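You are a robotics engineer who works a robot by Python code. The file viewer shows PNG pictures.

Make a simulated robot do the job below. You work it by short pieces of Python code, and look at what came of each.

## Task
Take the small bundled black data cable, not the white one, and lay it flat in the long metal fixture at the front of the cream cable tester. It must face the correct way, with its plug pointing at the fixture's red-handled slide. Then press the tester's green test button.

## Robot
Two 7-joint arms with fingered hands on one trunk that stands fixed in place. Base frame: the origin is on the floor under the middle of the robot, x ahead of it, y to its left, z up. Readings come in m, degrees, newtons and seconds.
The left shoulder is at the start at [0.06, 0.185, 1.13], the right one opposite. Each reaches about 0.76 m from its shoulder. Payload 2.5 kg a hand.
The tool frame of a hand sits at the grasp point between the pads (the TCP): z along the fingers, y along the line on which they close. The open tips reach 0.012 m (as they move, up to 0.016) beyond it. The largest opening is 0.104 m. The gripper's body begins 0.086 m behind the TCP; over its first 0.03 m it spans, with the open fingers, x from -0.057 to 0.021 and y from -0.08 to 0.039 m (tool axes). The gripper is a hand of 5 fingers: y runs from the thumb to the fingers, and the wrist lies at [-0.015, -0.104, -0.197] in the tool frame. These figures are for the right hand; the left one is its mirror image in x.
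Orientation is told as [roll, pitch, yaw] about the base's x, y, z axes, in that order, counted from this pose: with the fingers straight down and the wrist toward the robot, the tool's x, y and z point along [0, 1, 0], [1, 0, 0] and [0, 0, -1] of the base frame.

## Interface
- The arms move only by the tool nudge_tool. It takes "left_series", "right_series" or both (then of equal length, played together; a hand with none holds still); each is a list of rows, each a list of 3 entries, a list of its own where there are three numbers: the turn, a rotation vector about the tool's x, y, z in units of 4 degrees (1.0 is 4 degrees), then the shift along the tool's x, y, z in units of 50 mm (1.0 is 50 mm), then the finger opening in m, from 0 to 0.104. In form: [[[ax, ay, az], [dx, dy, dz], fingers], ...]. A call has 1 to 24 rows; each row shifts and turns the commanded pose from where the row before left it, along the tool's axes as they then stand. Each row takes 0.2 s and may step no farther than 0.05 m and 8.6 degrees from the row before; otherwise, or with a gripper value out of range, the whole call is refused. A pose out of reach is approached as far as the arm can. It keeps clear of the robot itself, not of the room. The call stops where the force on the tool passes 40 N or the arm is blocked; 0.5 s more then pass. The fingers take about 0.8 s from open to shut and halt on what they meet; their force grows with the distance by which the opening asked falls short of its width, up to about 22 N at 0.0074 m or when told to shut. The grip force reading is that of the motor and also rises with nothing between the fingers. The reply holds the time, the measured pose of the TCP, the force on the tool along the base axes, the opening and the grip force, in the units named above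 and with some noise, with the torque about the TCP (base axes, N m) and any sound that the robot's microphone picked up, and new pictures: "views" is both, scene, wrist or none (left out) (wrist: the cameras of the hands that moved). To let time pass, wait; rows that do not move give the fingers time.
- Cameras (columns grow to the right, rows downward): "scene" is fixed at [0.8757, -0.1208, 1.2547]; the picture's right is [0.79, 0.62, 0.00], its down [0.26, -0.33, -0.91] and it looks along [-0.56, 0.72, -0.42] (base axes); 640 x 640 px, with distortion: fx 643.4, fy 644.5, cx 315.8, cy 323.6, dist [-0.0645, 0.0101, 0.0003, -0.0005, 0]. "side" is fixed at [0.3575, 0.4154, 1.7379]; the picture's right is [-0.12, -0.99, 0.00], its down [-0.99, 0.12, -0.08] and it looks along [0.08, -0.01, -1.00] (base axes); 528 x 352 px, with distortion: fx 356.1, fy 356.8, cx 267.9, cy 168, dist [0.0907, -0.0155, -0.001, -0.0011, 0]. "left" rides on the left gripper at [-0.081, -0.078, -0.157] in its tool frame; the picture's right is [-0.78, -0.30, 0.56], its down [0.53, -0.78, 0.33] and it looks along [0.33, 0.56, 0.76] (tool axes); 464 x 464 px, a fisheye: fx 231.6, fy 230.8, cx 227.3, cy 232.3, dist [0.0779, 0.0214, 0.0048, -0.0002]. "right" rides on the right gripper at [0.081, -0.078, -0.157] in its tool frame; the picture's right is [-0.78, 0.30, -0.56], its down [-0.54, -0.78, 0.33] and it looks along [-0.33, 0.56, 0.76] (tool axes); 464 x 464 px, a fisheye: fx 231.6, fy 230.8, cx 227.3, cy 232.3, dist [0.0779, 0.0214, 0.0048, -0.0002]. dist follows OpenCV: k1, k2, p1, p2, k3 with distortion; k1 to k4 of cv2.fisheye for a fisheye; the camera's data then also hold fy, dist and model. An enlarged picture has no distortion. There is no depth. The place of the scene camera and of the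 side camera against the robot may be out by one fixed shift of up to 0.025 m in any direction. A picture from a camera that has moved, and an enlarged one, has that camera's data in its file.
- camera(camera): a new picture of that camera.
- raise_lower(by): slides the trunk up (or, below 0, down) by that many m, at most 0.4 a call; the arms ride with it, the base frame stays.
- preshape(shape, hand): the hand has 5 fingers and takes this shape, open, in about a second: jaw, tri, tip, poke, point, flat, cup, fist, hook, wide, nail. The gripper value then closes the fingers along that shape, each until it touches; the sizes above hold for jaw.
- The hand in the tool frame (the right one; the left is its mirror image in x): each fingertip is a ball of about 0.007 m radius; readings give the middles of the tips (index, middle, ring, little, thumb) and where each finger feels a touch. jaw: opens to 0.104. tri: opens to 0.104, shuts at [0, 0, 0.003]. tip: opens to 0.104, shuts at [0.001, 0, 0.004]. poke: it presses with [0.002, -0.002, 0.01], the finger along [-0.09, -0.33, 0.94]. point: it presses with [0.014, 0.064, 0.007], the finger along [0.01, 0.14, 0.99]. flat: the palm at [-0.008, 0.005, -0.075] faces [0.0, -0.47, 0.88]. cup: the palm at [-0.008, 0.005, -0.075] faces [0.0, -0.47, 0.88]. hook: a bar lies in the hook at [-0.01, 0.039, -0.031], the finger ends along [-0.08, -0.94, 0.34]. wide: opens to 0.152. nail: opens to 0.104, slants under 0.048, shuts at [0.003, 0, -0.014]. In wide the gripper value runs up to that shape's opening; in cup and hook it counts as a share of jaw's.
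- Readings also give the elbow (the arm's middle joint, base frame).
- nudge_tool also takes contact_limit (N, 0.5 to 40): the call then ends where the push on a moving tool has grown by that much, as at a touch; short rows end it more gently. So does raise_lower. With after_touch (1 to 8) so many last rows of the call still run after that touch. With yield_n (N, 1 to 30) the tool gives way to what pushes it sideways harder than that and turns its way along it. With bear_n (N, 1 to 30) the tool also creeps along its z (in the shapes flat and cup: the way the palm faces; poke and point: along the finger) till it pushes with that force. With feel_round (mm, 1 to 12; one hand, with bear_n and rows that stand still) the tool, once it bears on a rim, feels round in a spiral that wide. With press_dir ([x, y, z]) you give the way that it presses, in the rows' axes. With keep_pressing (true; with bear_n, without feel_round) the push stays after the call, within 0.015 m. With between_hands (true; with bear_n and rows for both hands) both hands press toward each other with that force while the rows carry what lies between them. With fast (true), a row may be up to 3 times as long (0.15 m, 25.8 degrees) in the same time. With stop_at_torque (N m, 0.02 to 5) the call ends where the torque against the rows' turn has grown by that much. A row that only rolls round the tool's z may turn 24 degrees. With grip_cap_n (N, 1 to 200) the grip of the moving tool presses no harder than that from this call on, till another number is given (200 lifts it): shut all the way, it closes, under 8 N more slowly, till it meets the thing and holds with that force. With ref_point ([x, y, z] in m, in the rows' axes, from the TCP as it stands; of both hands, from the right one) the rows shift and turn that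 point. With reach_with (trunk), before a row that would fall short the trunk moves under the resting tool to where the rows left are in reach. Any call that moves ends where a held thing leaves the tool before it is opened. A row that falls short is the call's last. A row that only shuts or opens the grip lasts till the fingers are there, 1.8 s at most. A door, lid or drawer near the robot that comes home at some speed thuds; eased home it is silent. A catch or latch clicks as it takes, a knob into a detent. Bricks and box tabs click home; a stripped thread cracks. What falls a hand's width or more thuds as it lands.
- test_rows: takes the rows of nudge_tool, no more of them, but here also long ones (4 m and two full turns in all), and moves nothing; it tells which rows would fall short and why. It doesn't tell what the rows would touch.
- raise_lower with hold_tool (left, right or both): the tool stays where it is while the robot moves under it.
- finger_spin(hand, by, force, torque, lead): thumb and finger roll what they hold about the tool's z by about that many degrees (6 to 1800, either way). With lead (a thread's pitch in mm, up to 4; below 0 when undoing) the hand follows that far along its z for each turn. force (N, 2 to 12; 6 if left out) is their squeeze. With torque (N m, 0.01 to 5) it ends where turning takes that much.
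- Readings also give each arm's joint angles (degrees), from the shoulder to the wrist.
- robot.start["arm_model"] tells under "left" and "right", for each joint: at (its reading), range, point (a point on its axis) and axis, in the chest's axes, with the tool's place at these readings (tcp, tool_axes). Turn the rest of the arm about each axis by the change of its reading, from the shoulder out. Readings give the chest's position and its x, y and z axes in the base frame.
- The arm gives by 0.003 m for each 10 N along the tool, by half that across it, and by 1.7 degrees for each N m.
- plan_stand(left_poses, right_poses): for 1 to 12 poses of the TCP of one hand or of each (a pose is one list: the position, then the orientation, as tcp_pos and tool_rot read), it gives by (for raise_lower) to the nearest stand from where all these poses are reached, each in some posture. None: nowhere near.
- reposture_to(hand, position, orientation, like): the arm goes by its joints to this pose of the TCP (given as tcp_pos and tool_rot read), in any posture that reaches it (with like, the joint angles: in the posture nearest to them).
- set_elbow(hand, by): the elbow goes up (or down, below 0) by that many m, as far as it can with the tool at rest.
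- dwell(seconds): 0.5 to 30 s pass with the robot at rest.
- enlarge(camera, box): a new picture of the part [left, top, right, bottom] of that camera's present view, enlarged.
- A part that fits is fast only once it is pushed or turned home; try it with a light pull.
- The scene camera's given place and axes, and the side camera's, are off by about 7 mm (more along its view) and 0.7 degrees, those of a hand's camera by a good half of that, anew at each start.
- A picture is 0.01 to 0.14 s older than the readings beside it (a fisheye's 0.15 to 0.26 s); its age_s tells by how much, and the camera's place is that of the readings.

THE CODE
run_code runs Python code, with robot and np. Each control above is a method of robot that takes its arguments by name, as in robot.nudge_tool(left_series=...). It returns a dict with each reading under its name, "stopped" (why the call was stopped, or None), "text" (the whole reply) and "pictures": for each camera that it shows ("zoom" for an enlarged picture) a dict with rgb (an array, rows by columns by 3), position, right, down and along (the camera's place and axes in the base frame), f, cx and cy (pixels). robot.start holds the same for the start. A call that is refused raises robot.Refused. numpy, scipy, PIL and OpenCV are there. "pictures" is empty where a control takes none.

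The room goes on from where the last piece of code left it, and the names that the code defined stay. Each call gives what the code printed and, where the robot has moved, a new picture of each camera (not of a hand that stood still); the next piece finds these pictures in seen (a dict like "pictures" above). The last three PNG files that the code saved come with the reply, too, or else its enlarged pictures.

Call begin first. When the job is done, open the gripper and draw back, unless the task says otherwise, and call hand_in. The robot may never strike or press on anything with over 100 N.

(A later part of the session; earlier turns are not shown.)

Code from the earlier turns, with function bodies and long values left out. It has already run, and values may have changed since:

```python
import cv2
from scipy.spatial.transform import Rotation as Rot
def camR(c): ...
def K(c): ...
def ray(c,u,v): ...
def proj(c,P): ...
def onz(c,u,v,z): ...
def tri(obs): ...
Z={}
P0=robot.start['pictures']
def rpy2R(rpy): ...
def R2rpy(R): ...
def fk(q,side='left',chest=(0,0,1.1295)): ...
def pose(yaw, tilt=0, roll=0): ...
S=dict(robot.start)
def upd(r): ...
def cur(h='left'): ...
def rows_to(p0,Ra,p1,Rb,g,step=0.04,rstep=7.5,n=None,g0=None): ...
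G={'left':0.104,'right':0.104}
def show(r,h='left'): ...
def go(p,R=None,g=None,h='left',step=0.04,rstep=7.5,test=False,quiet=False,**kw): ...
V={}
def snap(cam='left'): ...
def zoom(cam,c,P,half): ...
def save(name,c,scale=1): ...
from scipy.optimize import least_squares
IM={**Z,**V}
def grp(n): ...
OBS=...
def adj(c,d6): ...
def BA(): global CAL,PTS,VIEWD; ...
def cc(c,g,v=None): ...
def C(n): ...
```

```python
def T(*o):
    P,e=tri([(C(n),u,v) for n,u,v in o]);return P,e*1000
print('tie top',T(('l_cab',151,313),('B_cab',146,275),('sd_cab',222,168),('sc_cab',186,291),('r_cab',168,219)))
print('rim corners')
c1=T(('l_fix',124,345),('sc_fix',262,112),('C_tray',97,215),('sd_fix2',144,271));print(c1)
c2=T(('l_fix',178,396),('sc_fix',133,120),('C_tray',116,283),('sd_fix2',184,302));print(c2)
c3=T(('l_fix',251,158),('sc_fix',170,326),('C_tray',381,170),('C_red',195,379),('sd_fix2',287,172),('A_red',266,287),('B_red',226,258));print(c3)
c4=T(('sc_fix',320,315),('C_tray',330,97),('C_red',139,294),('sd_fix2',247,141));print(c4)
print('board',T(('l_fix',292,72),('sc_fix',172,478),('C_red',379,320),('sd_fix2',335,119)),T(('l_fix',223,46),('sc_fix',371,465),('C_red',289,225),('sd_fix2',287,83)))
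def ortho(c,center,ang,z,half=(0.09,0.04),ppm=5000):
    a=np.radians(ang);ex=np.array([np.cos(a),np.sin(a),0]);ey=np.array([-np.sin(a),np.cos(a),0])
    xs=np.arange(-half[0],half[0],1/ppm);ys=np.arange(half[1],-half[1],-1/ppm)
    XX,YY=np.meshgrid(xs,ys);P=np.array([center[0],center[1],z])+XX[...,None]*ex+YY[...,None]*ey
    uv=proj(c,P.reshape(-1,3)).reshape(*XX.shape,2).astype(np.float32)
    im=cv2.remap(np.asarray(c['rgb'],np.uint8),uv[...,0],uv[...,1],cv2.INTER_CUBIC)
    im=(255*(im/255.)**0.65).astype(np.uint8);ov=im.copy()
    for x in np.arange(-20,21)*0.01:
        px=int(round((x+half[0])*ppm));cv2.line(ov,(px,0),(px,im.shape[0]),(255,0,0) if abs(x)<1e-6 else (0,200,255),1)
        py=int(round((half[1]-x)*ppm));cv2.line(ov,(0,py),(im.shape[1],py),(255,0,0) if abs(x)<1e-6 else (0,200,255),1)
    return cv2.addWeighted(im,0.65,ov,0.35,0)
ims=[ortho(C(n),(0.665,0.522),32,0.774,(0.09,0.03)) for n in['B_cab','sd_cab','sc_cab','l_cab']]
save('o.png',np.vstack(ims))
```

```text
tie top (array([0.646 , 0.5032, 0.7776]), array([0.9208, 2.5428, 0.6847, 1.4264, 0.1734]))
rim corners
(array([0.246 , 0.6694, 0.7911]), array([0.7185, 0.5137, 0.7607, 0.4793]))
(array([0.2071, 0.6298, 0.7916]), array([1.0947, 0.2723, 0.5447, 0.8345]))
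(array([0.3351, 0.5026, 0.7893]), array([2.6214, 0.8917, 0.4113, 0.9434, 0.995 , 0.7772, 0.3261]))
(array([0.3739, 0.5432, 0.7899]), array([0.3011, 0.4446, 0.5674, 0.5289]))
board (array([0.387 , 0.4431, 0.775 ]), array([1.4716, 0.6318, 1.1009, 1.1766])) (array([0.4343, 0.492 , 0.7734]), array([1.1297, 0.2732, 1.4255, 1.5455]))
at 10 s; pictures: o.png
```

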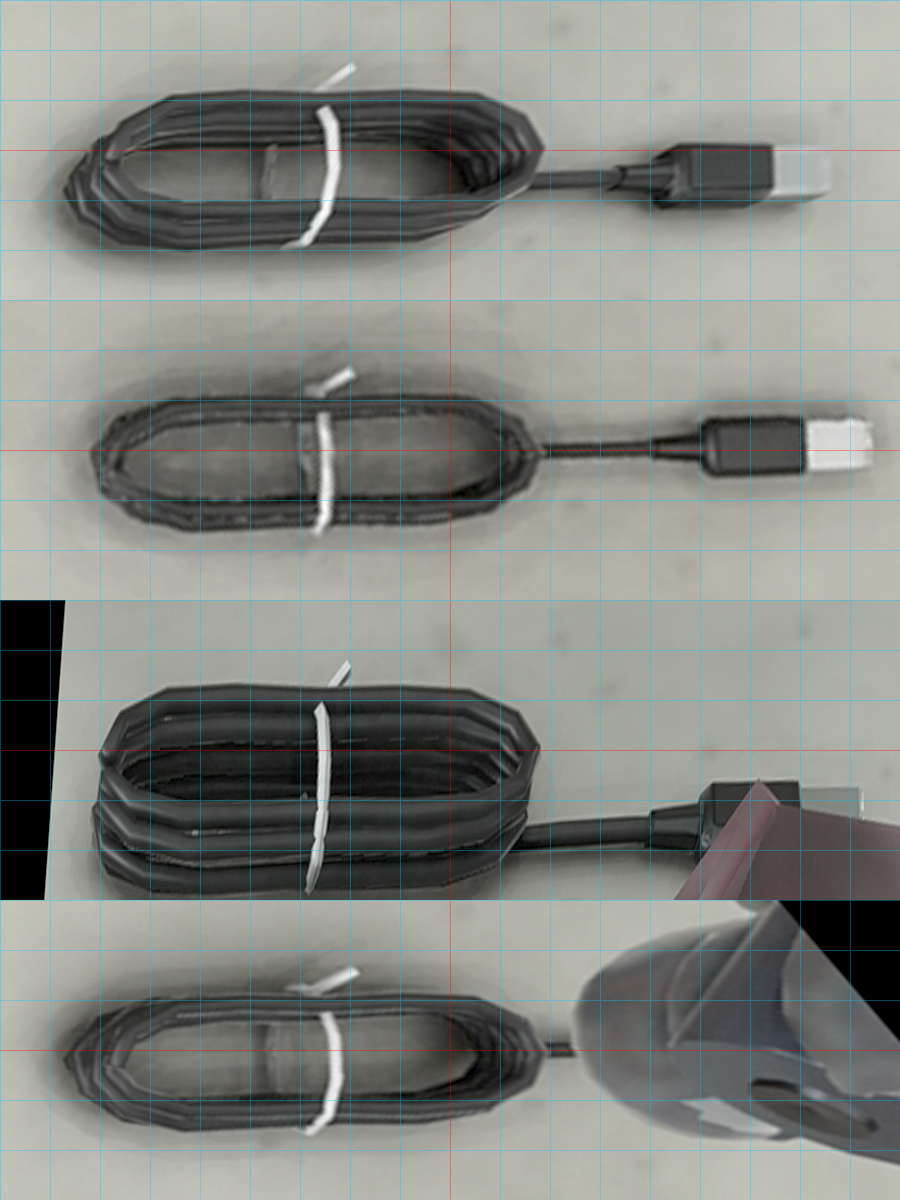

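```python
go([0.46,0.34,0.95],pose(30,15),test=True)
go([0.46,0.34,0.95],pose(30,15))
r=upd(robot.preshape(shape='poke',hand='left'));show(r);print(r['left_fingertips']);print(r['text'])
r=upd(robot.raise_lower(by=-0.07));show(r)
```

```text
every row is in reach
left fingertips at the last pose, as now bent (base frame): [[0.513, 0.363, 0.959], [0.505, 0.378, 0.958], [0.497, 0.393, 0.962], [0.483, 0.402, 0.98], [0.412, 0.311, 0.93]]
stopped None | pos [0.4602 0.3382 0.9477] rot [0.6, -14.7, 30.2] F [0.9, 0.8, -0.4] w 0.1034 gf 0.0 
   q [68.7, 79.1, -71.3, 125.5, 34.6, -79.6, 80.5] elbow [0.1279, 0.4473, 1.1138] chest 1.1314 t 12.5
stopped None | pos [0.4601 0.3381 0.948 ] rot [0.5, -14.7, 30.2] F [0.1, -1.1, 0.3] w 0.0 gf 0.0 
   q [68.7, 79.3, -71.3, 125.5, 34.7, -79.5, 80.6] elbow [0.1248, 0.4462, 1.1114] chest 1.1314 t 14.1
[[-0.0017, 0.006, 0.0047], [0.009, -0.0027, -0.0454], [0.025, -0.0074, -0.0508], [0.0389, -0.0102, -0.0573], [-0.0104, -0.0003, -0.0376]]
clock: 14.1
left_tcp_pos: [0.4601, 0.3381, 0.948]
left_tool_rot: [0.5, -14.7, 30.2]
left_force: [0.1, -1.1, 0.3]
left_ft_torque: [-0.02, -0.02, -0.02]
left_gripper_width: 0.0
left_grasp_force: 0.0
left_shape: poke
left_fingertips: [[-0.0017, 0.006, 0.0047], [0.009, -0.0027, -0.0454], [0.025, -0.0074, -0.0508], [0.0389, -0.0102, -0.0573], [-0.0104, -0.0003, -0.0376]]
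left_joint angles: [68.7, 79.3, -71.3, 125.5, 34.7, -79.5, 80.6]
left_elbow: [0.1248, 0.4462, 1.1114]
right_tcp_pos: [0.3305, -0.1976, 1.0997]
right_tool_rot: [0.1, -0.1, 0.0]
right_force: [-0.3, -0.1, 0.3]
right_ft_torque: [-0.03, -0.02, 0.03]
right_gripper_width: 0.1036
right_grasp_force: 0.1
right_shape: jaw
right_fingertips: [[0.0059, 0.0576, 0.0027], [-0.0117, 0.0591, 0.0037], [-0.0279, 0.0591, 0.0001], [-0.0432, 0.0565, -0.0189], [0.0004, -0.0596, 0.0021]]
right_joint angles: [119.6, 71.6, -72.9, 135.6, -84.4, 98.7, -115.9]
right_elbow: [0.1469, -0.4332, 1.1859]
trunk travel left (down, up): [-0.525, 0.415]
chest position: [-0.0016, -0.001, 1.1314]
chest axes: [[1.0, 0.0, 0.0], [0.0, 1.0, 0.0], [0.0, 0.0, 1.0]]
stopped None | pos [0.4598 0.3382 0.8776] rot [0.3, -14.8, 30.1] F [-0.3, 0.6, 1.1] w 0.0 gf 0.1 
   q [67.9, 79.2, -70.8, 125.5, 34.3, -79.3, 80.6] elbow [0.1262, 0.4454, 1.0434] chest 1.0632 t 15.6
at 16 s; pictures: scene, right, left, side
```

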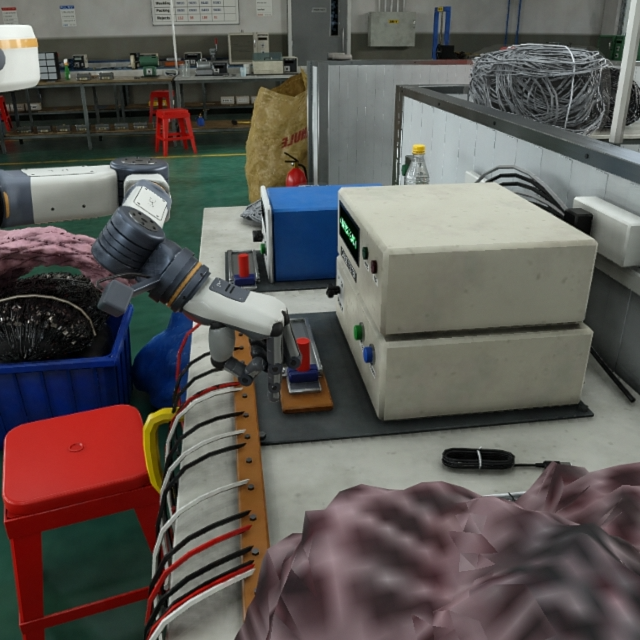

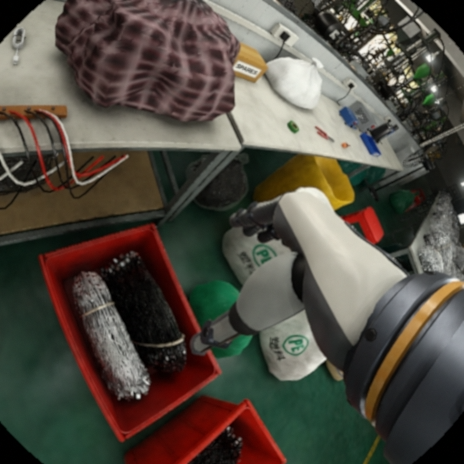

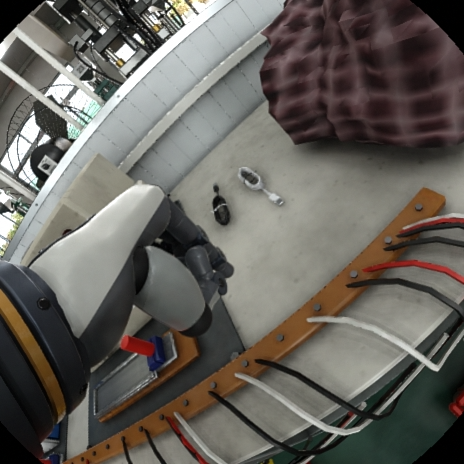

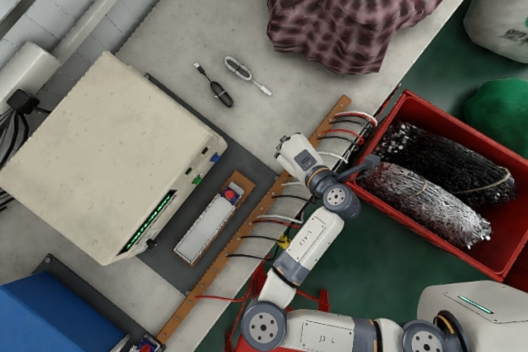

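```python
def tips(h='left'):
    p,R=cur(h);return p+np.array(S[h+'_fingertips'])@R.T
Rp=pose(30,15)
tipL=np.array(S['left_fingertips'][0])
def go_tip(P,R,**kw): return go(np.array(P)-R@tipL,R,**kw)
go_tip([0.53,0.40,0.80],Rp);print(tips()[0],S['left_fingertips'][0])
go_tip([0.53,0.40,0.78],Rp);print(tips()[0])
r=go_tip([0.53,0.40,0.755],Rp,step=0.002,contact_limit=2.0);print(tips()[0]);print(r['text'])
zz=robot.enlarge(camera='scene',box=[290,390,430,530])
```

```text
stopped None | pos [0.5315 0.401  0.8004] rot [0.0, -14.7, 29.7] F [0.2, 0.0, 0.8] w 0.0 gf 0.0 
   q [60.7, 71.1, -74.1, 97.8, 28.2, -57.0, 76.6] elbow [0.1538, 0.4348, 1.016] chest 1.0632 t 16.6
[0.5331 0.4002 0.7987] [-0.0015, 0.0005, 0.0019]
stopped None | pos [0.5272 0.4011 0.783 ] rot [-0.2, -15.0, 30.3] F [-0.2, -0.1, 0.4] w 0.0 gf 0.1 
   q [58.1, 70.7, -74.7, 97.4, 24.9, -56.0, 80.1] elbow [0.1526, 0.4317, 1.0117] chest 1.0632 t 17.3
[0.5288 0.4003 0.7813]
stopped stopped in row 9 (left hand): the force on the tool changed by as much as was asked; the commanded pose now lies on the row's line, as far along as the tool got | pos [0.5262 0.402  0.7709] rot [-0.2, -15.0, 30.3] F [-0.2, -0.3, 0.2] w 0.0 gf 0.0 
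   q [62.5, 70.7, -81.5, 96.8, 24.3, -54.4, 83.0] elbow [0.1566, 0.4313, 1.0128] chest 1.0566 t 19.6
[0.5272 0.3992 0.7692]
clock: 19.6
left_tcp_pos: [0.5262, 0.402, 0.7709]
left_tool_rot: [-0.2, -15.0, 30.3]
left_force: [-0.2, -0.3, 0.2]
left_ft_torque: [-0.01, -0.01, -0.01]
left_gripper_width: 0.0
left_grasp_force: 0.0
left_shape: poke
left_fingertips: [[-0.0029, -0.001, 0.0015], [0.0095, -0.0037, -0.0468], [0.0252, -0.0078, -0.0551], [0.0367, -0.0082, -0.0622], [-0.0069, -0.0037, -0.041]]
left_joint angles: [62.5, 70.7, -81.5, 96.8, 24.3, -54.4, 83.0]
left_elbow: [0.1566, 0.4313, 1.0128]
right_tcp_pos: [0.3313, -0.1992, 1.0301]
right_tool_rot: [0.1, -0.1, 0.0]
right_force: [0.0, 0.1, 0.2]
right_ft_torque: [-0.03, 0.02, 0.04]
right_gripper_width: 0.1036
right_grasp_force: 0.1
right_shape: jaw
right_fingertips: [[0.0059, 0.0576, 0.0027], [-0.0117, 0.0591, 0.0037], [-0.0279, 0.0591, 0.0001], [-0.0432, 0.0565, -0.0189], [0.0004, -0.0596, 0.0021]]
right_joint angles: [119.1, 71.1, -71.7, 134.9, -84.0, 99.5, -116.0]
right_elbow: [0.1484, -0.4354, 1.1121]
left joints allow a turn about the tool's z of: [30.0, -120.0]
trunk travel left (down, up): [-0.452, 0.488]
chest position: [-0.0001, 0.0004, 1.0566]
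chest axes: [[1.0, 0.0, 0.0], [0.0, 1.0, 0.0], [0.0, 0.0, 1.0]]
stopped in row 9 (left hand): the force on the tool changed by as much as was asked; the commanded pose now lies on the row's line, as far along as the tool got
at 20 s; pictures: scene, left, side, 064_zoom.png
```

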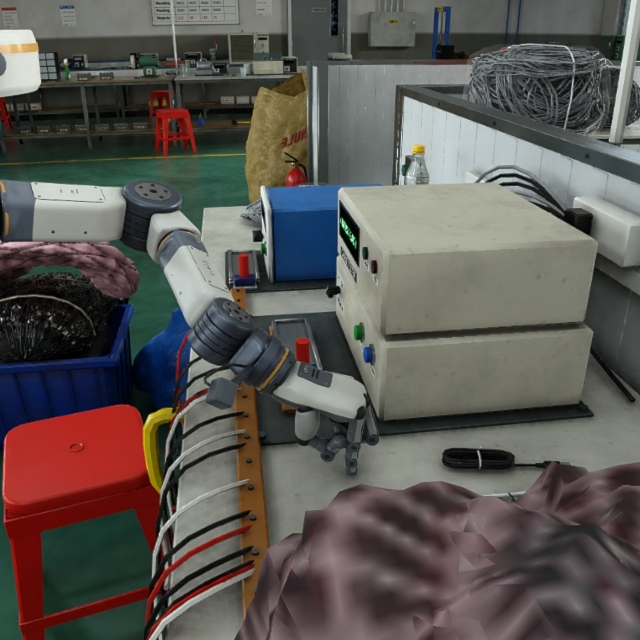

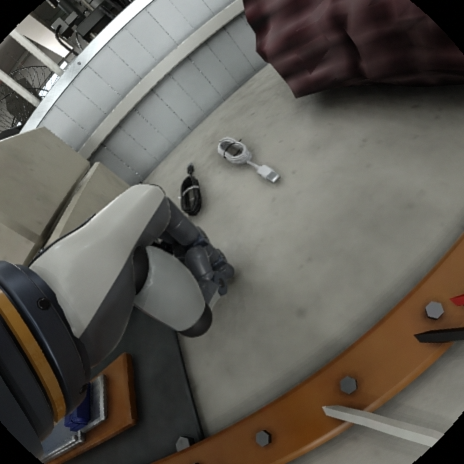

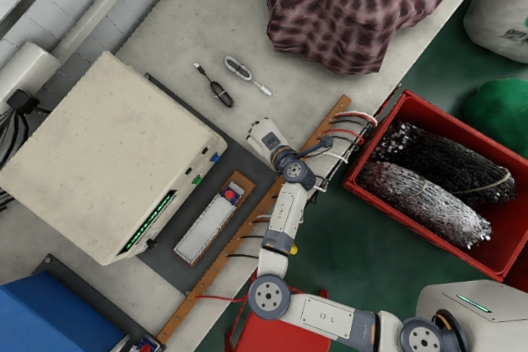

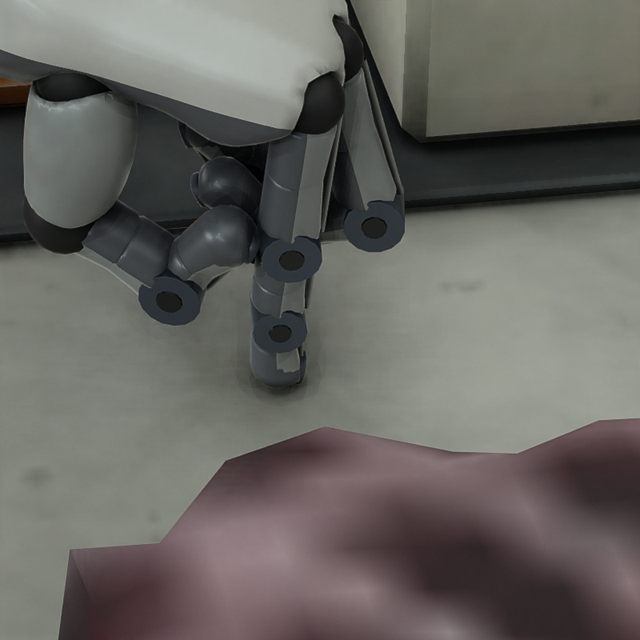

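```python
def rel(d,h='left',n=1,g=None,rot=None,quiet=False,**kw):
    p,R=cur(h)
    if g is None: g=G[h]
    R1=R if rot is None else Rot.from_rotvec(np.radians(rot)).as_matrix()@R
    rows=rows_to(p,R,p+np.array(d,float),R1,g,n=n);G[h]=g
    r=upd(robot.nudge_tool(**{h+'_series':rows},**kw))
    if not quiet: show(r,h)
    return r
for i in range(4):
    r=rel([0,0,-0.0007],quiet=True);r=upd(robot.dwell(seconds=0.5));print(r['left_tcp_pos'],r['left_force'],tips()[0],r['left_fingertips'][0])
    if r['left_force'][2]>2.5: break
rel([0,0,0.035])
tipL=np.array([-0.002,0.0,0.002])
ax=np.array([np.cos(np.radians(33.5)),np.sin(np.radians(33.5)),0])
Cc=np.array([0.643,0.507,0])
Pin=Cc-0.022*ax
go_tip(Pin+[0,0,0.805],Rp,test=True)
go_tip(Pin+[0,0,0.805],Rp);print(tips()[0],Pin)
robot.dwell(seconds=0.5)
V['D']=snap();V['D_cab']=zoom('left',V['D'],[0.63,0.495,0.78],50)
zs=zoom('scene',P0['scene'],[0.64,0.505,0.79],55)
```

```text
[0.5274, 0.4006, 0.77] [-0.5, -0.2, 2.9] [0.5283 0.3988 0.7677] [-0.002, -0.0007, 0.0022]
stopped None | pos [0.5268 0.4003 0.804 ] rot [-0.2, -15.0, 30.3] F [0.8, -0.4, -1.4] w 0.0 gf 0.0 
   q [65.8, 72.6, -79.1, 99.8, 29.1, -58.1, 78.1] elbow [0.1533, 0.4398, 1.0188] chest 1.0566 t 21.5
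every row is in reach
left fingertips at the last pose, as now bent (base frame): [[0.626, 0.496, 0.805], [0.605, 0.496, 0.852], [0.592, 0.507, 0.859], [0.585, 0.516, 0.866], [0.615, 0.483, 0.846]]
stopped None | pos [0.624  0.4966 0.8075] rot [0.0, -15.1, 29.7] F [-0.3, 0.4, 0.3] w 0.0 gf 0.1 
   q [72.3, 53.5, -76.5, 49.1, 50.3, -37.6, 42.3] elbow [0.2316, 0.3915, 1.0099] chest 1.0566 t 22.8
[0.626  0.4949 0.8045] [0.6247 0.4949 0.    ]
at 23 s; pictures: scene, left, side, 073_zoom.png, 074_zoom.png
```

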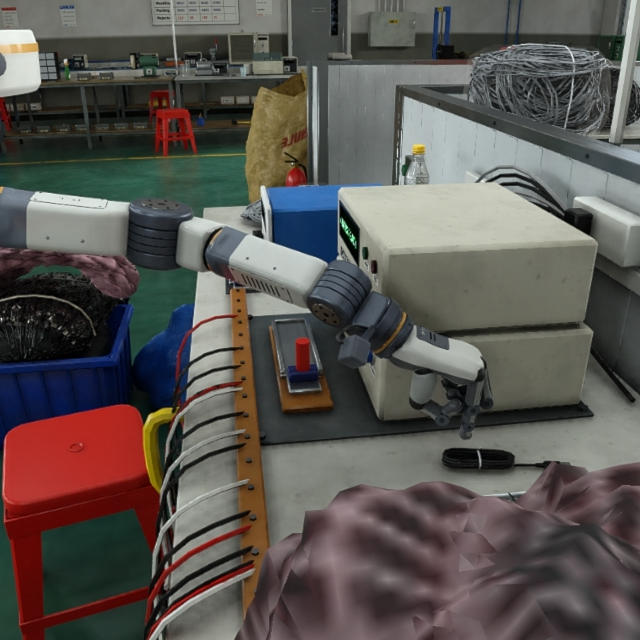

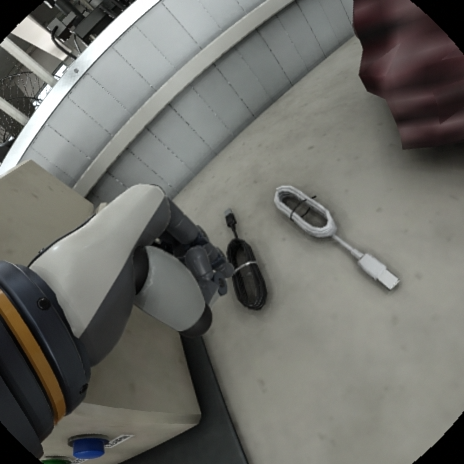

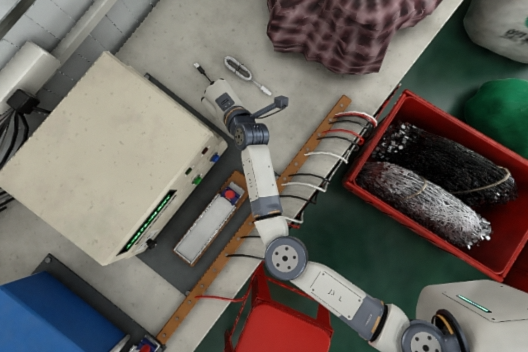

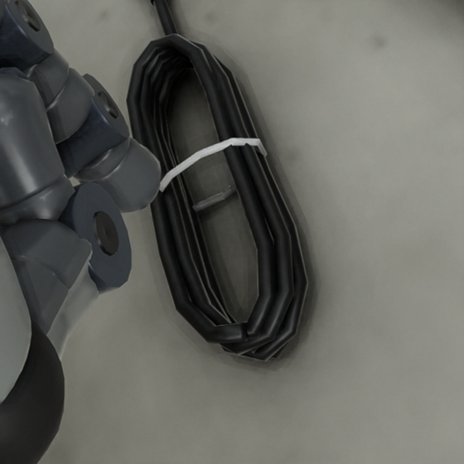

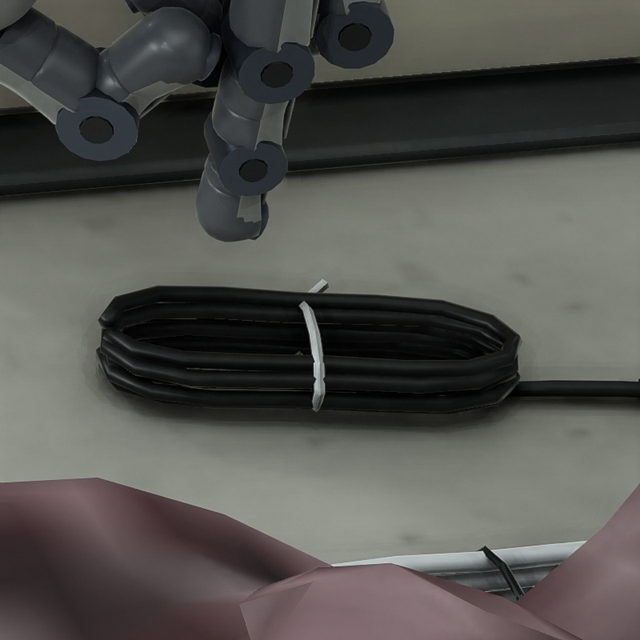

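```python
TZ=0.761
def overlay(c,pts,name=None,col=(255,0,0),lines=None,rad=3):
    im=(255*(np.asarray(c['rgb'])/255.)**0.7).astype(np.uint8).copy()
    for u,v in proj(c,pts): cv2.circle(im,(int(round(u)),int(round(v))),rad,col,1)
    for L in (lines or []):
        uv=proj(c,L);cv2.polylines(im,[np.round(uv).astype(np.int32)],False,(0,255,0),1)
    if name: save(name,im)
    return im
t=tips()[0]
pts=[t,[t[0],t[1],0.776],[t[0],t[1],0.761]]
circ=np.array([[t[0]+0.007*np.cos(a),t[1]+0.007*np.sin(a),0.775] for a in np.linspace(0,2*np.pi,30)])
a=overlay(cc(V['D_cab'],'left'),pts,lines=[circ]);b=overlay(cc(zs,'scene'),pts,lines=[circ])
save('o1.png',np.hstack([cv2.resize(a,(640,640)),b]))
print(tri([(cc(V['D_cab'],'left'),128,175),(cc(zs,'scene'),232,207)]),t)
save('o2.png',ortho(cc(V['D_cab'],'left'),Cc,33.5,0.775,(0.06,0.03),ppm=7000))
```

```text
(array([0.6279, 0.4962, 0.8048]), array([0.0003, 0.0003])) [0.626  0.4949 0.8045]
at 23 s; pictures: o1.png, o2.png
```

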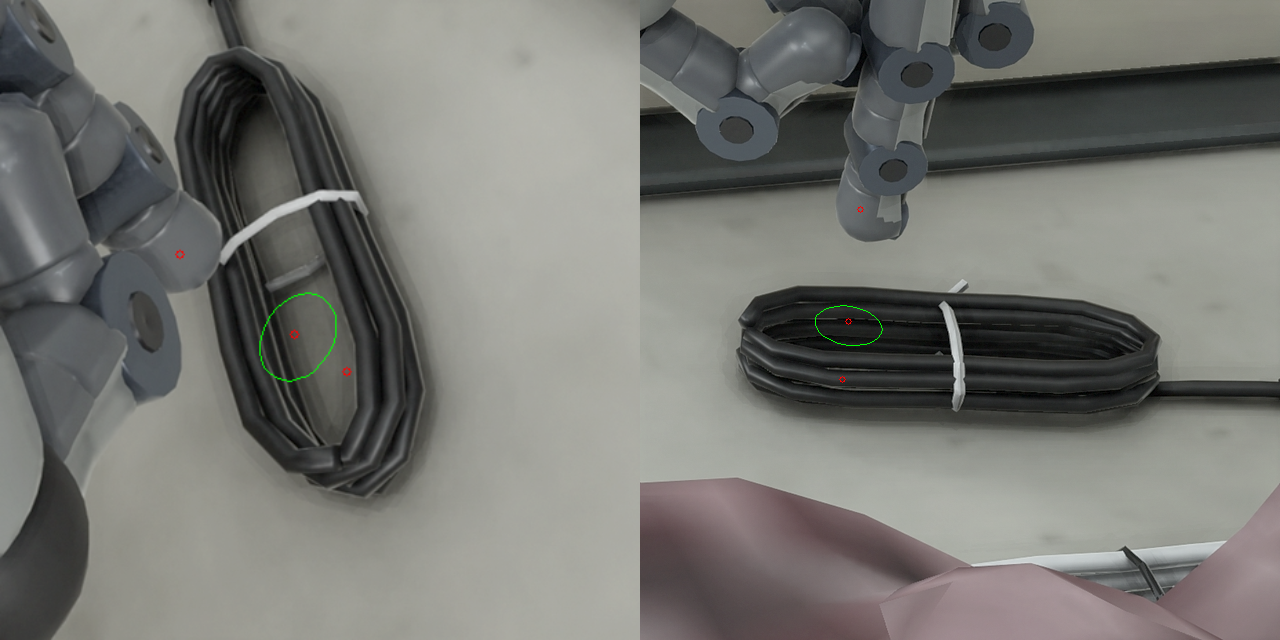

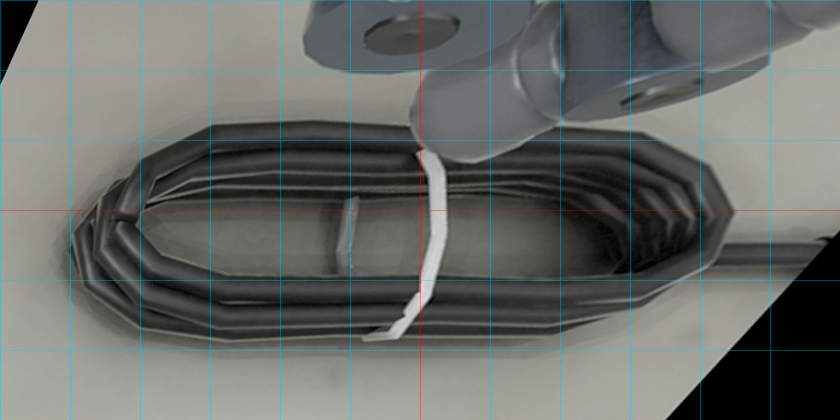

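```python
rel([0,0,-0.014]);print(tips()[0])
r=rel([0,0,0.7715-tips()[0][2]],n=10,contact_limit=2.0);print(tips()[0]);print(r['text'][-600:])
r=upd(robot.dwell(seconds=0.5));print(r['left_force'],tips()[0])
V['E']=snap();V['E_cab']=zoom('left',V['E'],[0.63,0.495,0.78],50)
zs=zoom('scene',P0['scene'],[0.64,0.505,0.79],55)
```

```text
stopped None | pos [0.6242 0.4964 0.7937] rot [0.0, -15.3, 29.8] F [0.0, -0.5, -0.2] w 0.0 gf 0.0 
   q [70.6, 52.7, -76.5, 47.8, 49.2, -35.7, 43.6] elbow [0.2301, 0.3886, 1.003] chest 1.0567 t 23.9
[0.6262 0.4947 0.7907]
stopped stopped in row 6 (left hand): the force on the tool changed by as much as was asked; the commanded pose now lies on the row's line, as far along as the tool got | pos [0.6237 0.4971 0.7875] rot [0.1, -15.4, 29.8] F [-0.1, 0.7, 0.0] w 0.0 gf 0.1 
   q [69.8, 51.9, -76.3, 46.4, 49.1, -34.7, 43.4] elbow [0.2328, 0.3852, 0.9985] chest 1.0566 t 25.6
[0.6251 0.4957 0.7841]
], [-0.0117, 0.0591, 0.0037], [-0.0279, 0.0591, 0.0001], [-0.0432, 0.0565, -0.0189], [0.0004, -0.0596, 0.0021]]
right_joint angles: [119.1, 71.1, -71.7, 134.9, -84.0, 99.5, -116.0]
right_elbow: [0.1489, -0.434, 1.1142]
left joints allow a turn about the tool's z of: [10.0, -50.0]
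trunk travel left (down, up): [-0.452, 0.488]
chest position: [-0.0001, 0.0004, 1.0566]
chest axes: [[1.0, 0.0, 0.0001], [0.0, 1.0, 0.0], [-0.0001, 0.0, 1.0]]
stopped in row 6 (left hand): the force on the tool changed by as much as was asked; the commanded pose now lies on the row's line, as far along as the tool got
[-1.1, -0.2, -0.8] [0.6251 0.4956 0.784 ]
at 26 s; pictures: scene, left, side, 080_zoom.png, 081_zoom.png
```

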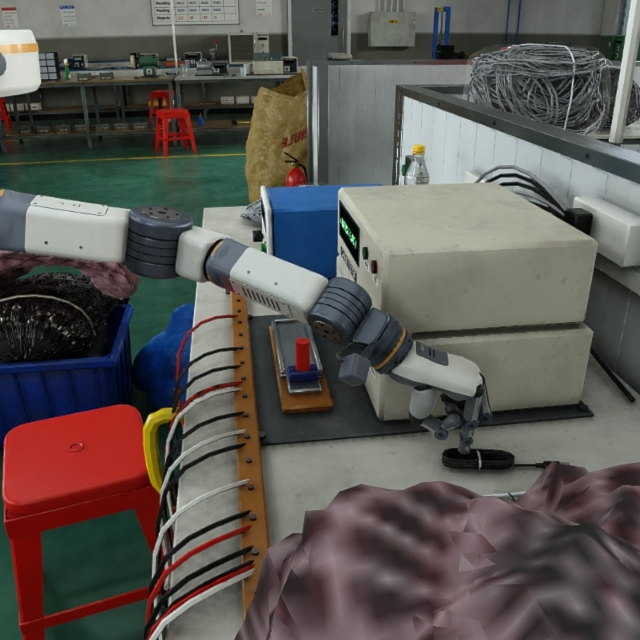

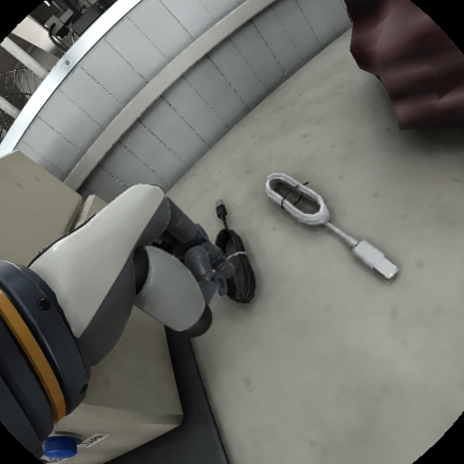

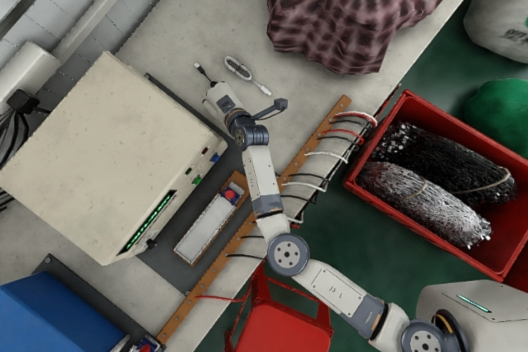

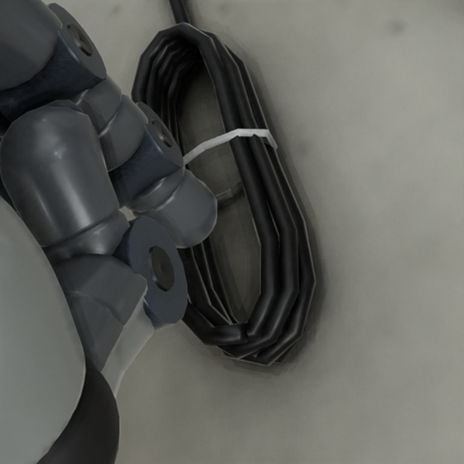

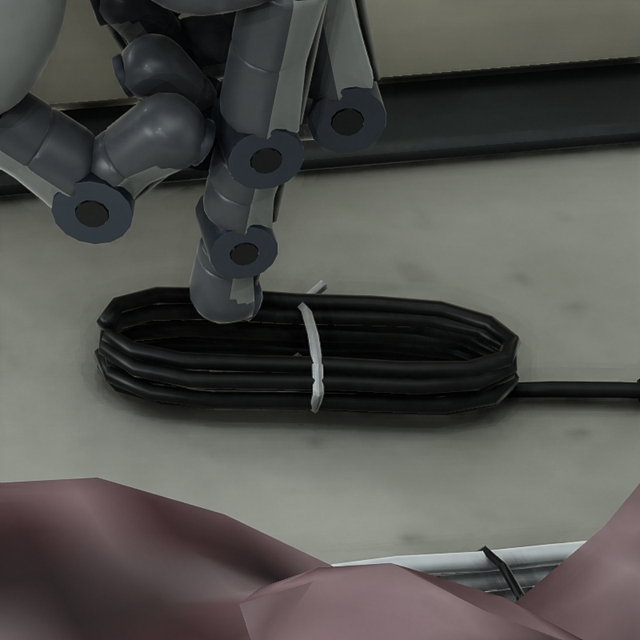

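```python
p,R=cur()
down=list(map(float,R.T@np.array([0,0,-1.])))
r=rel([0,0,0],n=4,bear_n=2.5,press_dir=down);print(tips()[0])
d=-ax*0.02
r=rel(d,n=8,bear_n=2.5,press_dir=down);print(tips()[0]);print(r['text'][-500:])
zs=zoom('scene',P0['scene'],[0.64,0.505,0.79],55)
```

```text
stopped None | pos [0.624  0.4968 0.7873] rot [0.0, -15.4, 29.8] F [-0.5, 0.3, 3.7] w 0.0 gf 0.0 
   q [69.7, 51.8, -76.2, 46.2, 49.0, -34.4, 43.5] elbow [0.232, 0.3819, 0.9979] chest 1.0567 t 27.2
[0.6254 0.4954 0.7839]
stopped None | pos [0.6081 0.4849 0.7862] rot [0.1, -15.4, 29.8] F [0.2, -0.6, 2.2] w 0.0 gf 0.1 
   q [67.6, 57.1, -76.0, 57.7, 43.0, -37.9, 52.1] elbow [0.2136, 0.3995, 0.9975] chest 1.0566 t 29.1
[0.6095 0.4835 0.7828]
_shape: jaw
right_fingertips: [[0.0059, 0.0576, 0.0027], [-0.0117, 0.0591, 0.0037], [-0.0279, 0.0591, 0.0001], [-0.0432, 0.0565, -0.0189], [0.0004, -0.0596, 0.0021]]
right_joint angles: [119.1, 71.1, -71.7, 134.9, -84.0, 99.5, -116.0]
right_elbow: [0.1477, -0.438, 1.1173]
left joints allow a turn about the tool's z of: [10.0, -60.0]
trunk travel left (down, up): [-0.452, 0.488]
chest position: [-0.0003, 0.0003, 1.0566]
chest axes: [[1.0, 0.0, 0.0003], [0.0, 1.0, 0.0002], [-0.0003, -0.0002, 1.0]]
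at 29 s; pictures: scene, left, side, 085_zoom.png
```

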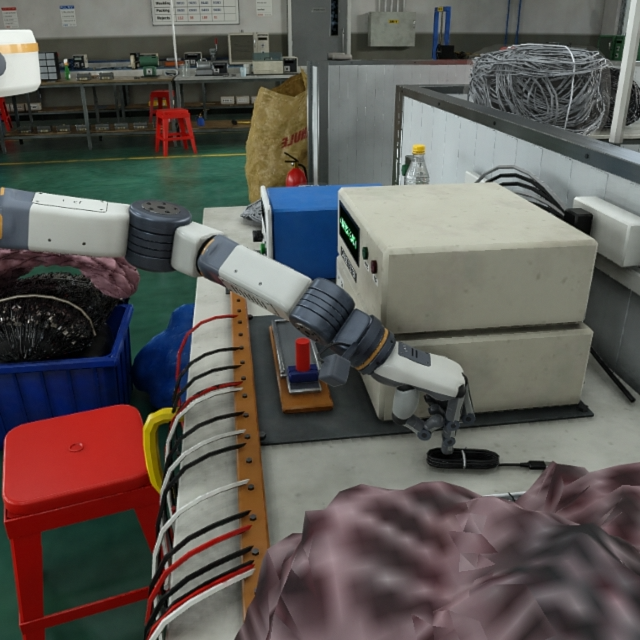

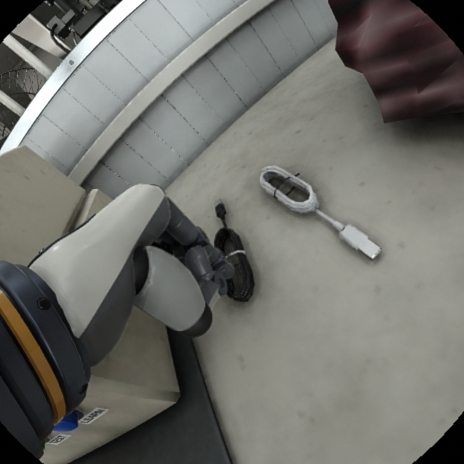

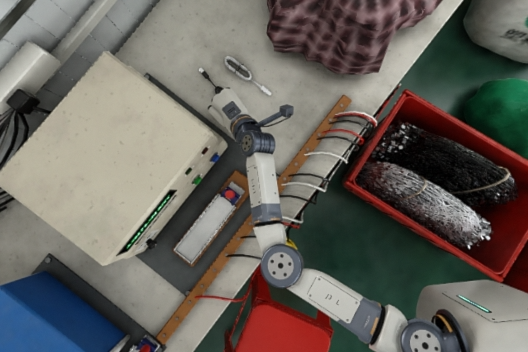

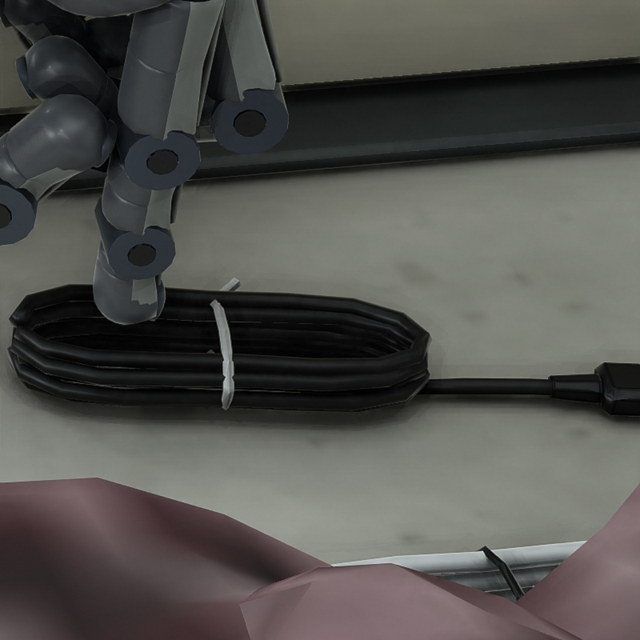

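```python
t=tips()[0]
d=np.array([0.53,0.40,t[2]])-t
r=rel(d,n=24,bear_n=2.5,press_dir=down);print(tips()[0])
zs=zoom('side',P0['side'],[0.57,0.43,0.77],60)
```

```text
stopped None | pos [0.5293 0.4018 0.7847] rot [0.0, -15.4, 29.8] F [0.5, 0.4, 2.9] w 0.0 gf 0.1 
   q [58.9, 71.1, -74.0, 97.7, 25.9, -56.1, 78.3] elbow [0.1525, 0.4335, 1.0081] chest 1.0567 t 34.5
[0.5307 0.4004 0.7813]
at 34 s; pictures: scene, left, side, 088_zoom.png
```

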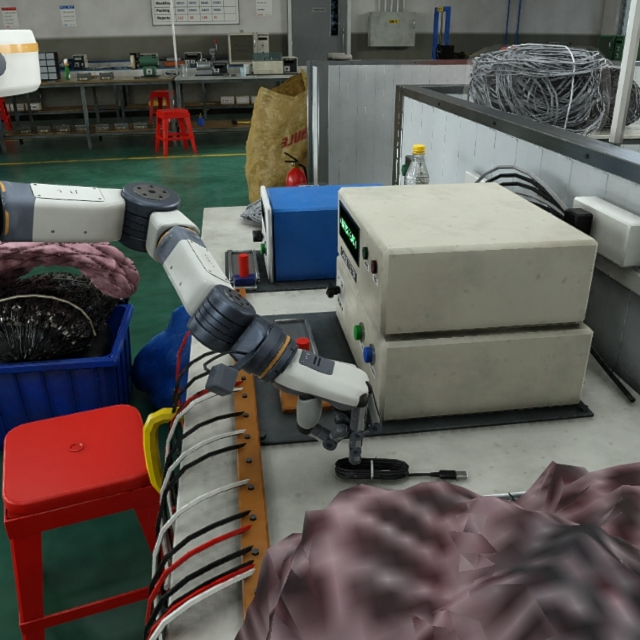

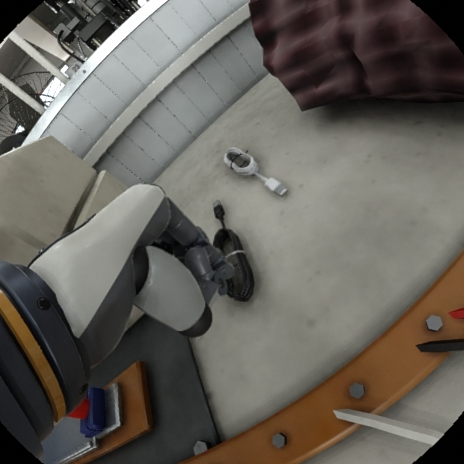

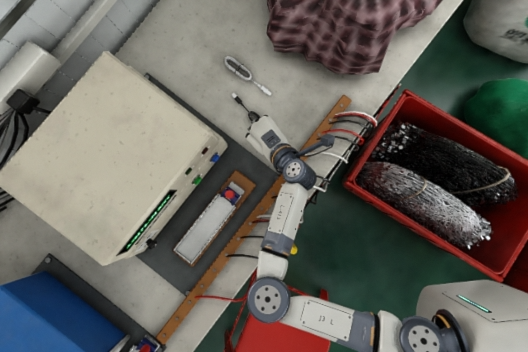

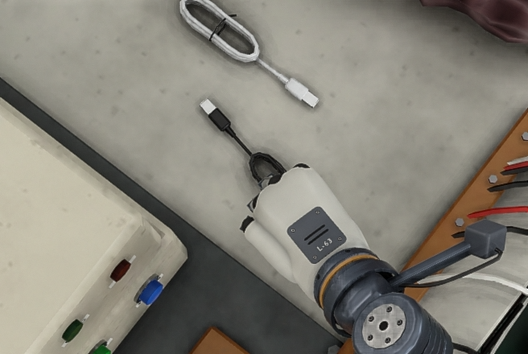

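```python
t=tips()[0]
d=np.array([0.468,0.378,t[2]])-t
r=rel(d,n=14,bear_n=2.5,press_dir=down);print(tips()[0])
p,R=cur()
R1=Rot.from_euler('z',-22,degrees=True).as_matrix()@R
tl=np.array(S['left_fingertips'][0])
rows=rows_to(p,R,p+R@tl-R1@tl,R1,G['left'],n=10)
print(robot.test_rows(left_series=rows)['text'])
r=upd(robot.nudge_tool(left_series=rows,bear_n=2.5,press_dir=down));show(r);print(tips()[0])
zs=zoom('side',P0['side'],[0.50,0.42,0.77],70)
```

```text
stopped None | pos [0.4663 0.3789 0.7859] rot [0.1, -15.4, 29.8] F [0.7, 0.5, 3.3] w 0.0 gf 0.1 
   q [53.5, 80.5, -74.3, 115.7, 20.3, -61.8, 88.4] elbow [0.1147, 0.45, 1.0226] chest 1.0567 t 38.0
[0.4707 0.3798 0.7827]
every row is in reach
left fingertips at the last pose, as now bent (base frame): [[0.471, 0.38, 0.782], [0.449, 0.388, 0.829], [0.441, 0.403, 0.836], [0.438, 0.414, 0.843], [0.454, 0.372, 0.824]]
stopped None | pos [0.4666 0.3816 0.7863] rot [0.2, -15.2, 7.7] F [0.8, -0.9, 3.3] w 0.0 gf 0.0 
   q [52.3, 88.5, -75.1, 110.6, 29.1, -32.1, 67.2] elbow [0.0833, 0.4542, 1.0448] chest 1.0566 t 40.5
[0.471  0.3808 0.7831]
at 40 s; pictures: scene, left, side, 093_zoom.png
```

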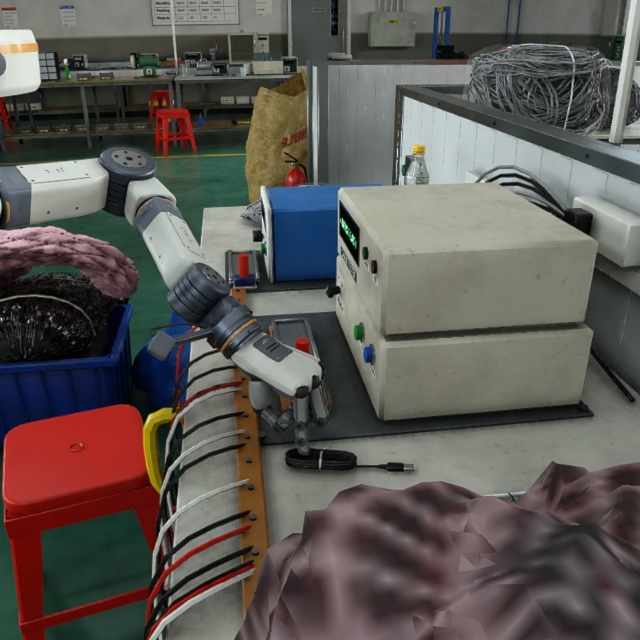

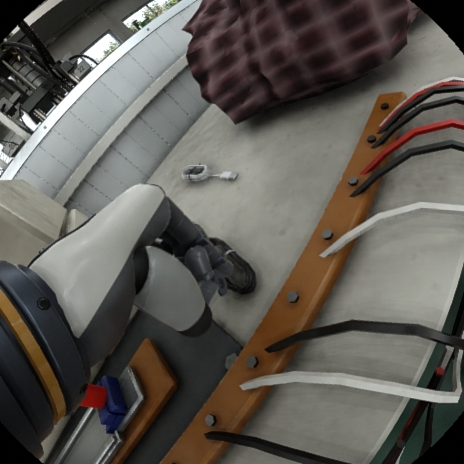

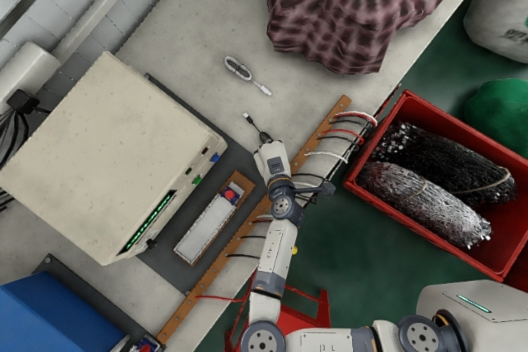

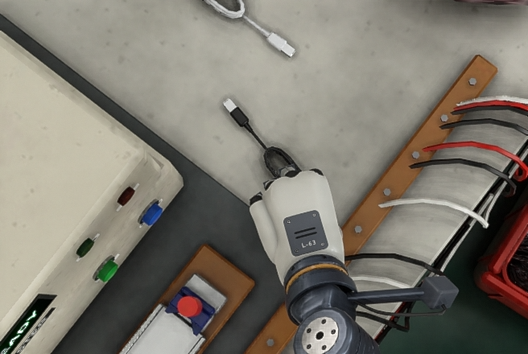

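```python
rel([0,0,0.03],n=4)
go([0.43,0.41,0.93],pose(30,5))
robot.dwell(seconds=0.5)
V['F']=snap();V['F_cab']=zoom('left',V['F'],[0.52,0.40,0.77],70)
zs=zoom('side',P0['side'],[0.52,0.40,0.77],44)
zc=zoom('scene',P0['scene'],[0.52,0.40,0.77],80)
for yaw in [70,90,105,118]:
    print(yaw,robot.plan_stand(left_poses=[[0.50,0.39,0.772]+list(R2rpy(pose(yaw)))])['text'])
```

```text
stopped None | pos [0.4664 0.3814 0.8167] rot [0.2, -15.2, 7.7] F [-0.2, 0.1, -0.1] w 0.0 gf 0.1 
   q [54.7, 90.6, -72.0, 113.0, 37.6, -35.1, 60.2] elbow [0.0759, 0.4547, 1.0521] chest 1.0566 t 41.7
stopped None | pos [0.429  0.4087 0.9293] rot [-0.1, -5.0, 30.1] F [0.8, -0.1, 0.0] w 0.0 gf 0.1 
   q [67.8, 89.8, -54.5, 115.4, 61.1, -77.8, 56.2] elbow [0.081, 0.4572, 1.0593] chest 1.0566 t 43.0
70 by: 0.0
90 by: -0.1
105 by: -0.1
118 by: -0.1
at 43 s; pictures: scene, left, side, 099_zoom.png, 100_zoom.png, 101_zoom.png
```

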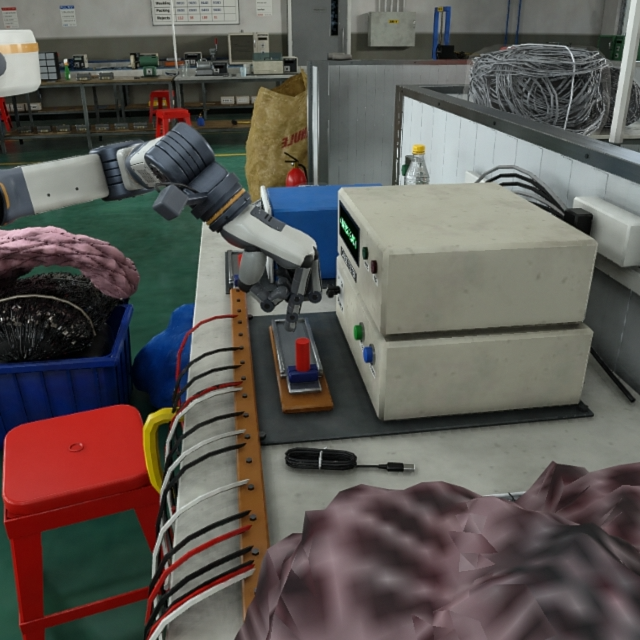

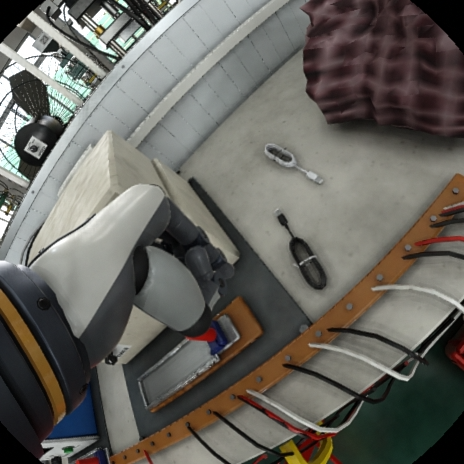

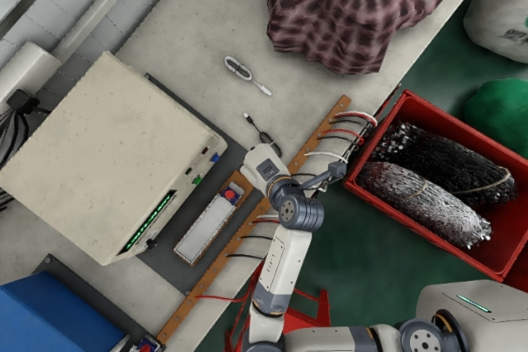

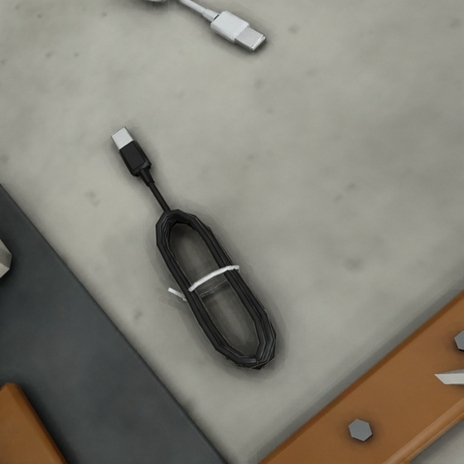

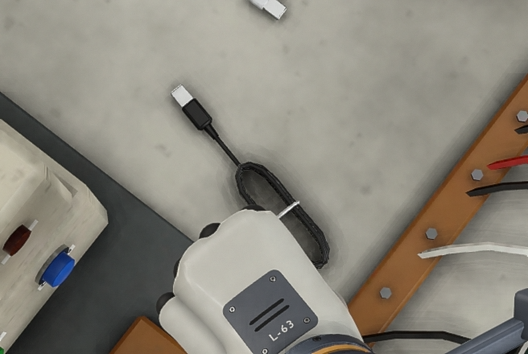

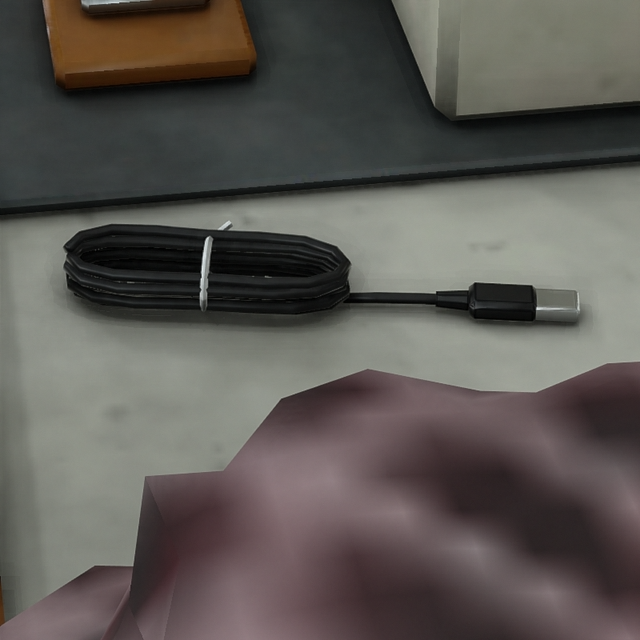

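```python
cF=cc(V['F_cab'],'left');cS=cc(zs,'side');cC=cc(zc,'scene')
pt=tri([(cF,118,131),(cS,177,90),(cC,578,298)]);print('plug tip',pt)
tt=tri([(cF,213,273),(cC,207,253)]);print('tie',tt)
a=pt[0]-tt[0];ang=np.degrees(np.arctan2(a[1],a[0]));print(ang,np.linalg.norm(a[:2]))
save('o.png',np.vstack([ortho(c,tt[0],ang,0.775,(0.12,0.04),ppm=4000) for c in(cF,cS,cC)]))
print('mat edge',onz(cF,100,313,0.764),onz(cF,215,450,0.764),onz(cF,0,188,0.764),'strip edge',onz(cF,270,457,0.772),onz(cF,460,295,0.772))
print('tester corner',tri([(cC,445,118),(cF,10,262)]), onz(cC,445,118,0.765))
```

```text
plug tip (array([0.5853, 0.4514, 0.7658]), array([0.0001, 0.0006, 0.0007]))
tie (array([0.4925, 0.3877, 0.7791]), array([0.0003, 0.0003]))
34.414738101634256 0.11255225119157491
mat edge [0.4759 0.4503 0.764 ] [0.416  0.3876 0.764 ] [0.5567 0.5312 0.764 ] strip edge [0.4157 0.363  0.772 ] [0.4847 0.2954 0.772 ]
tester corner (array([0.5032, 0.5084, 0.7693]), array([0.0011, 0.0011])) [0.5    0.5123 0.765 ]
at 43 s; pictures: o.png
```

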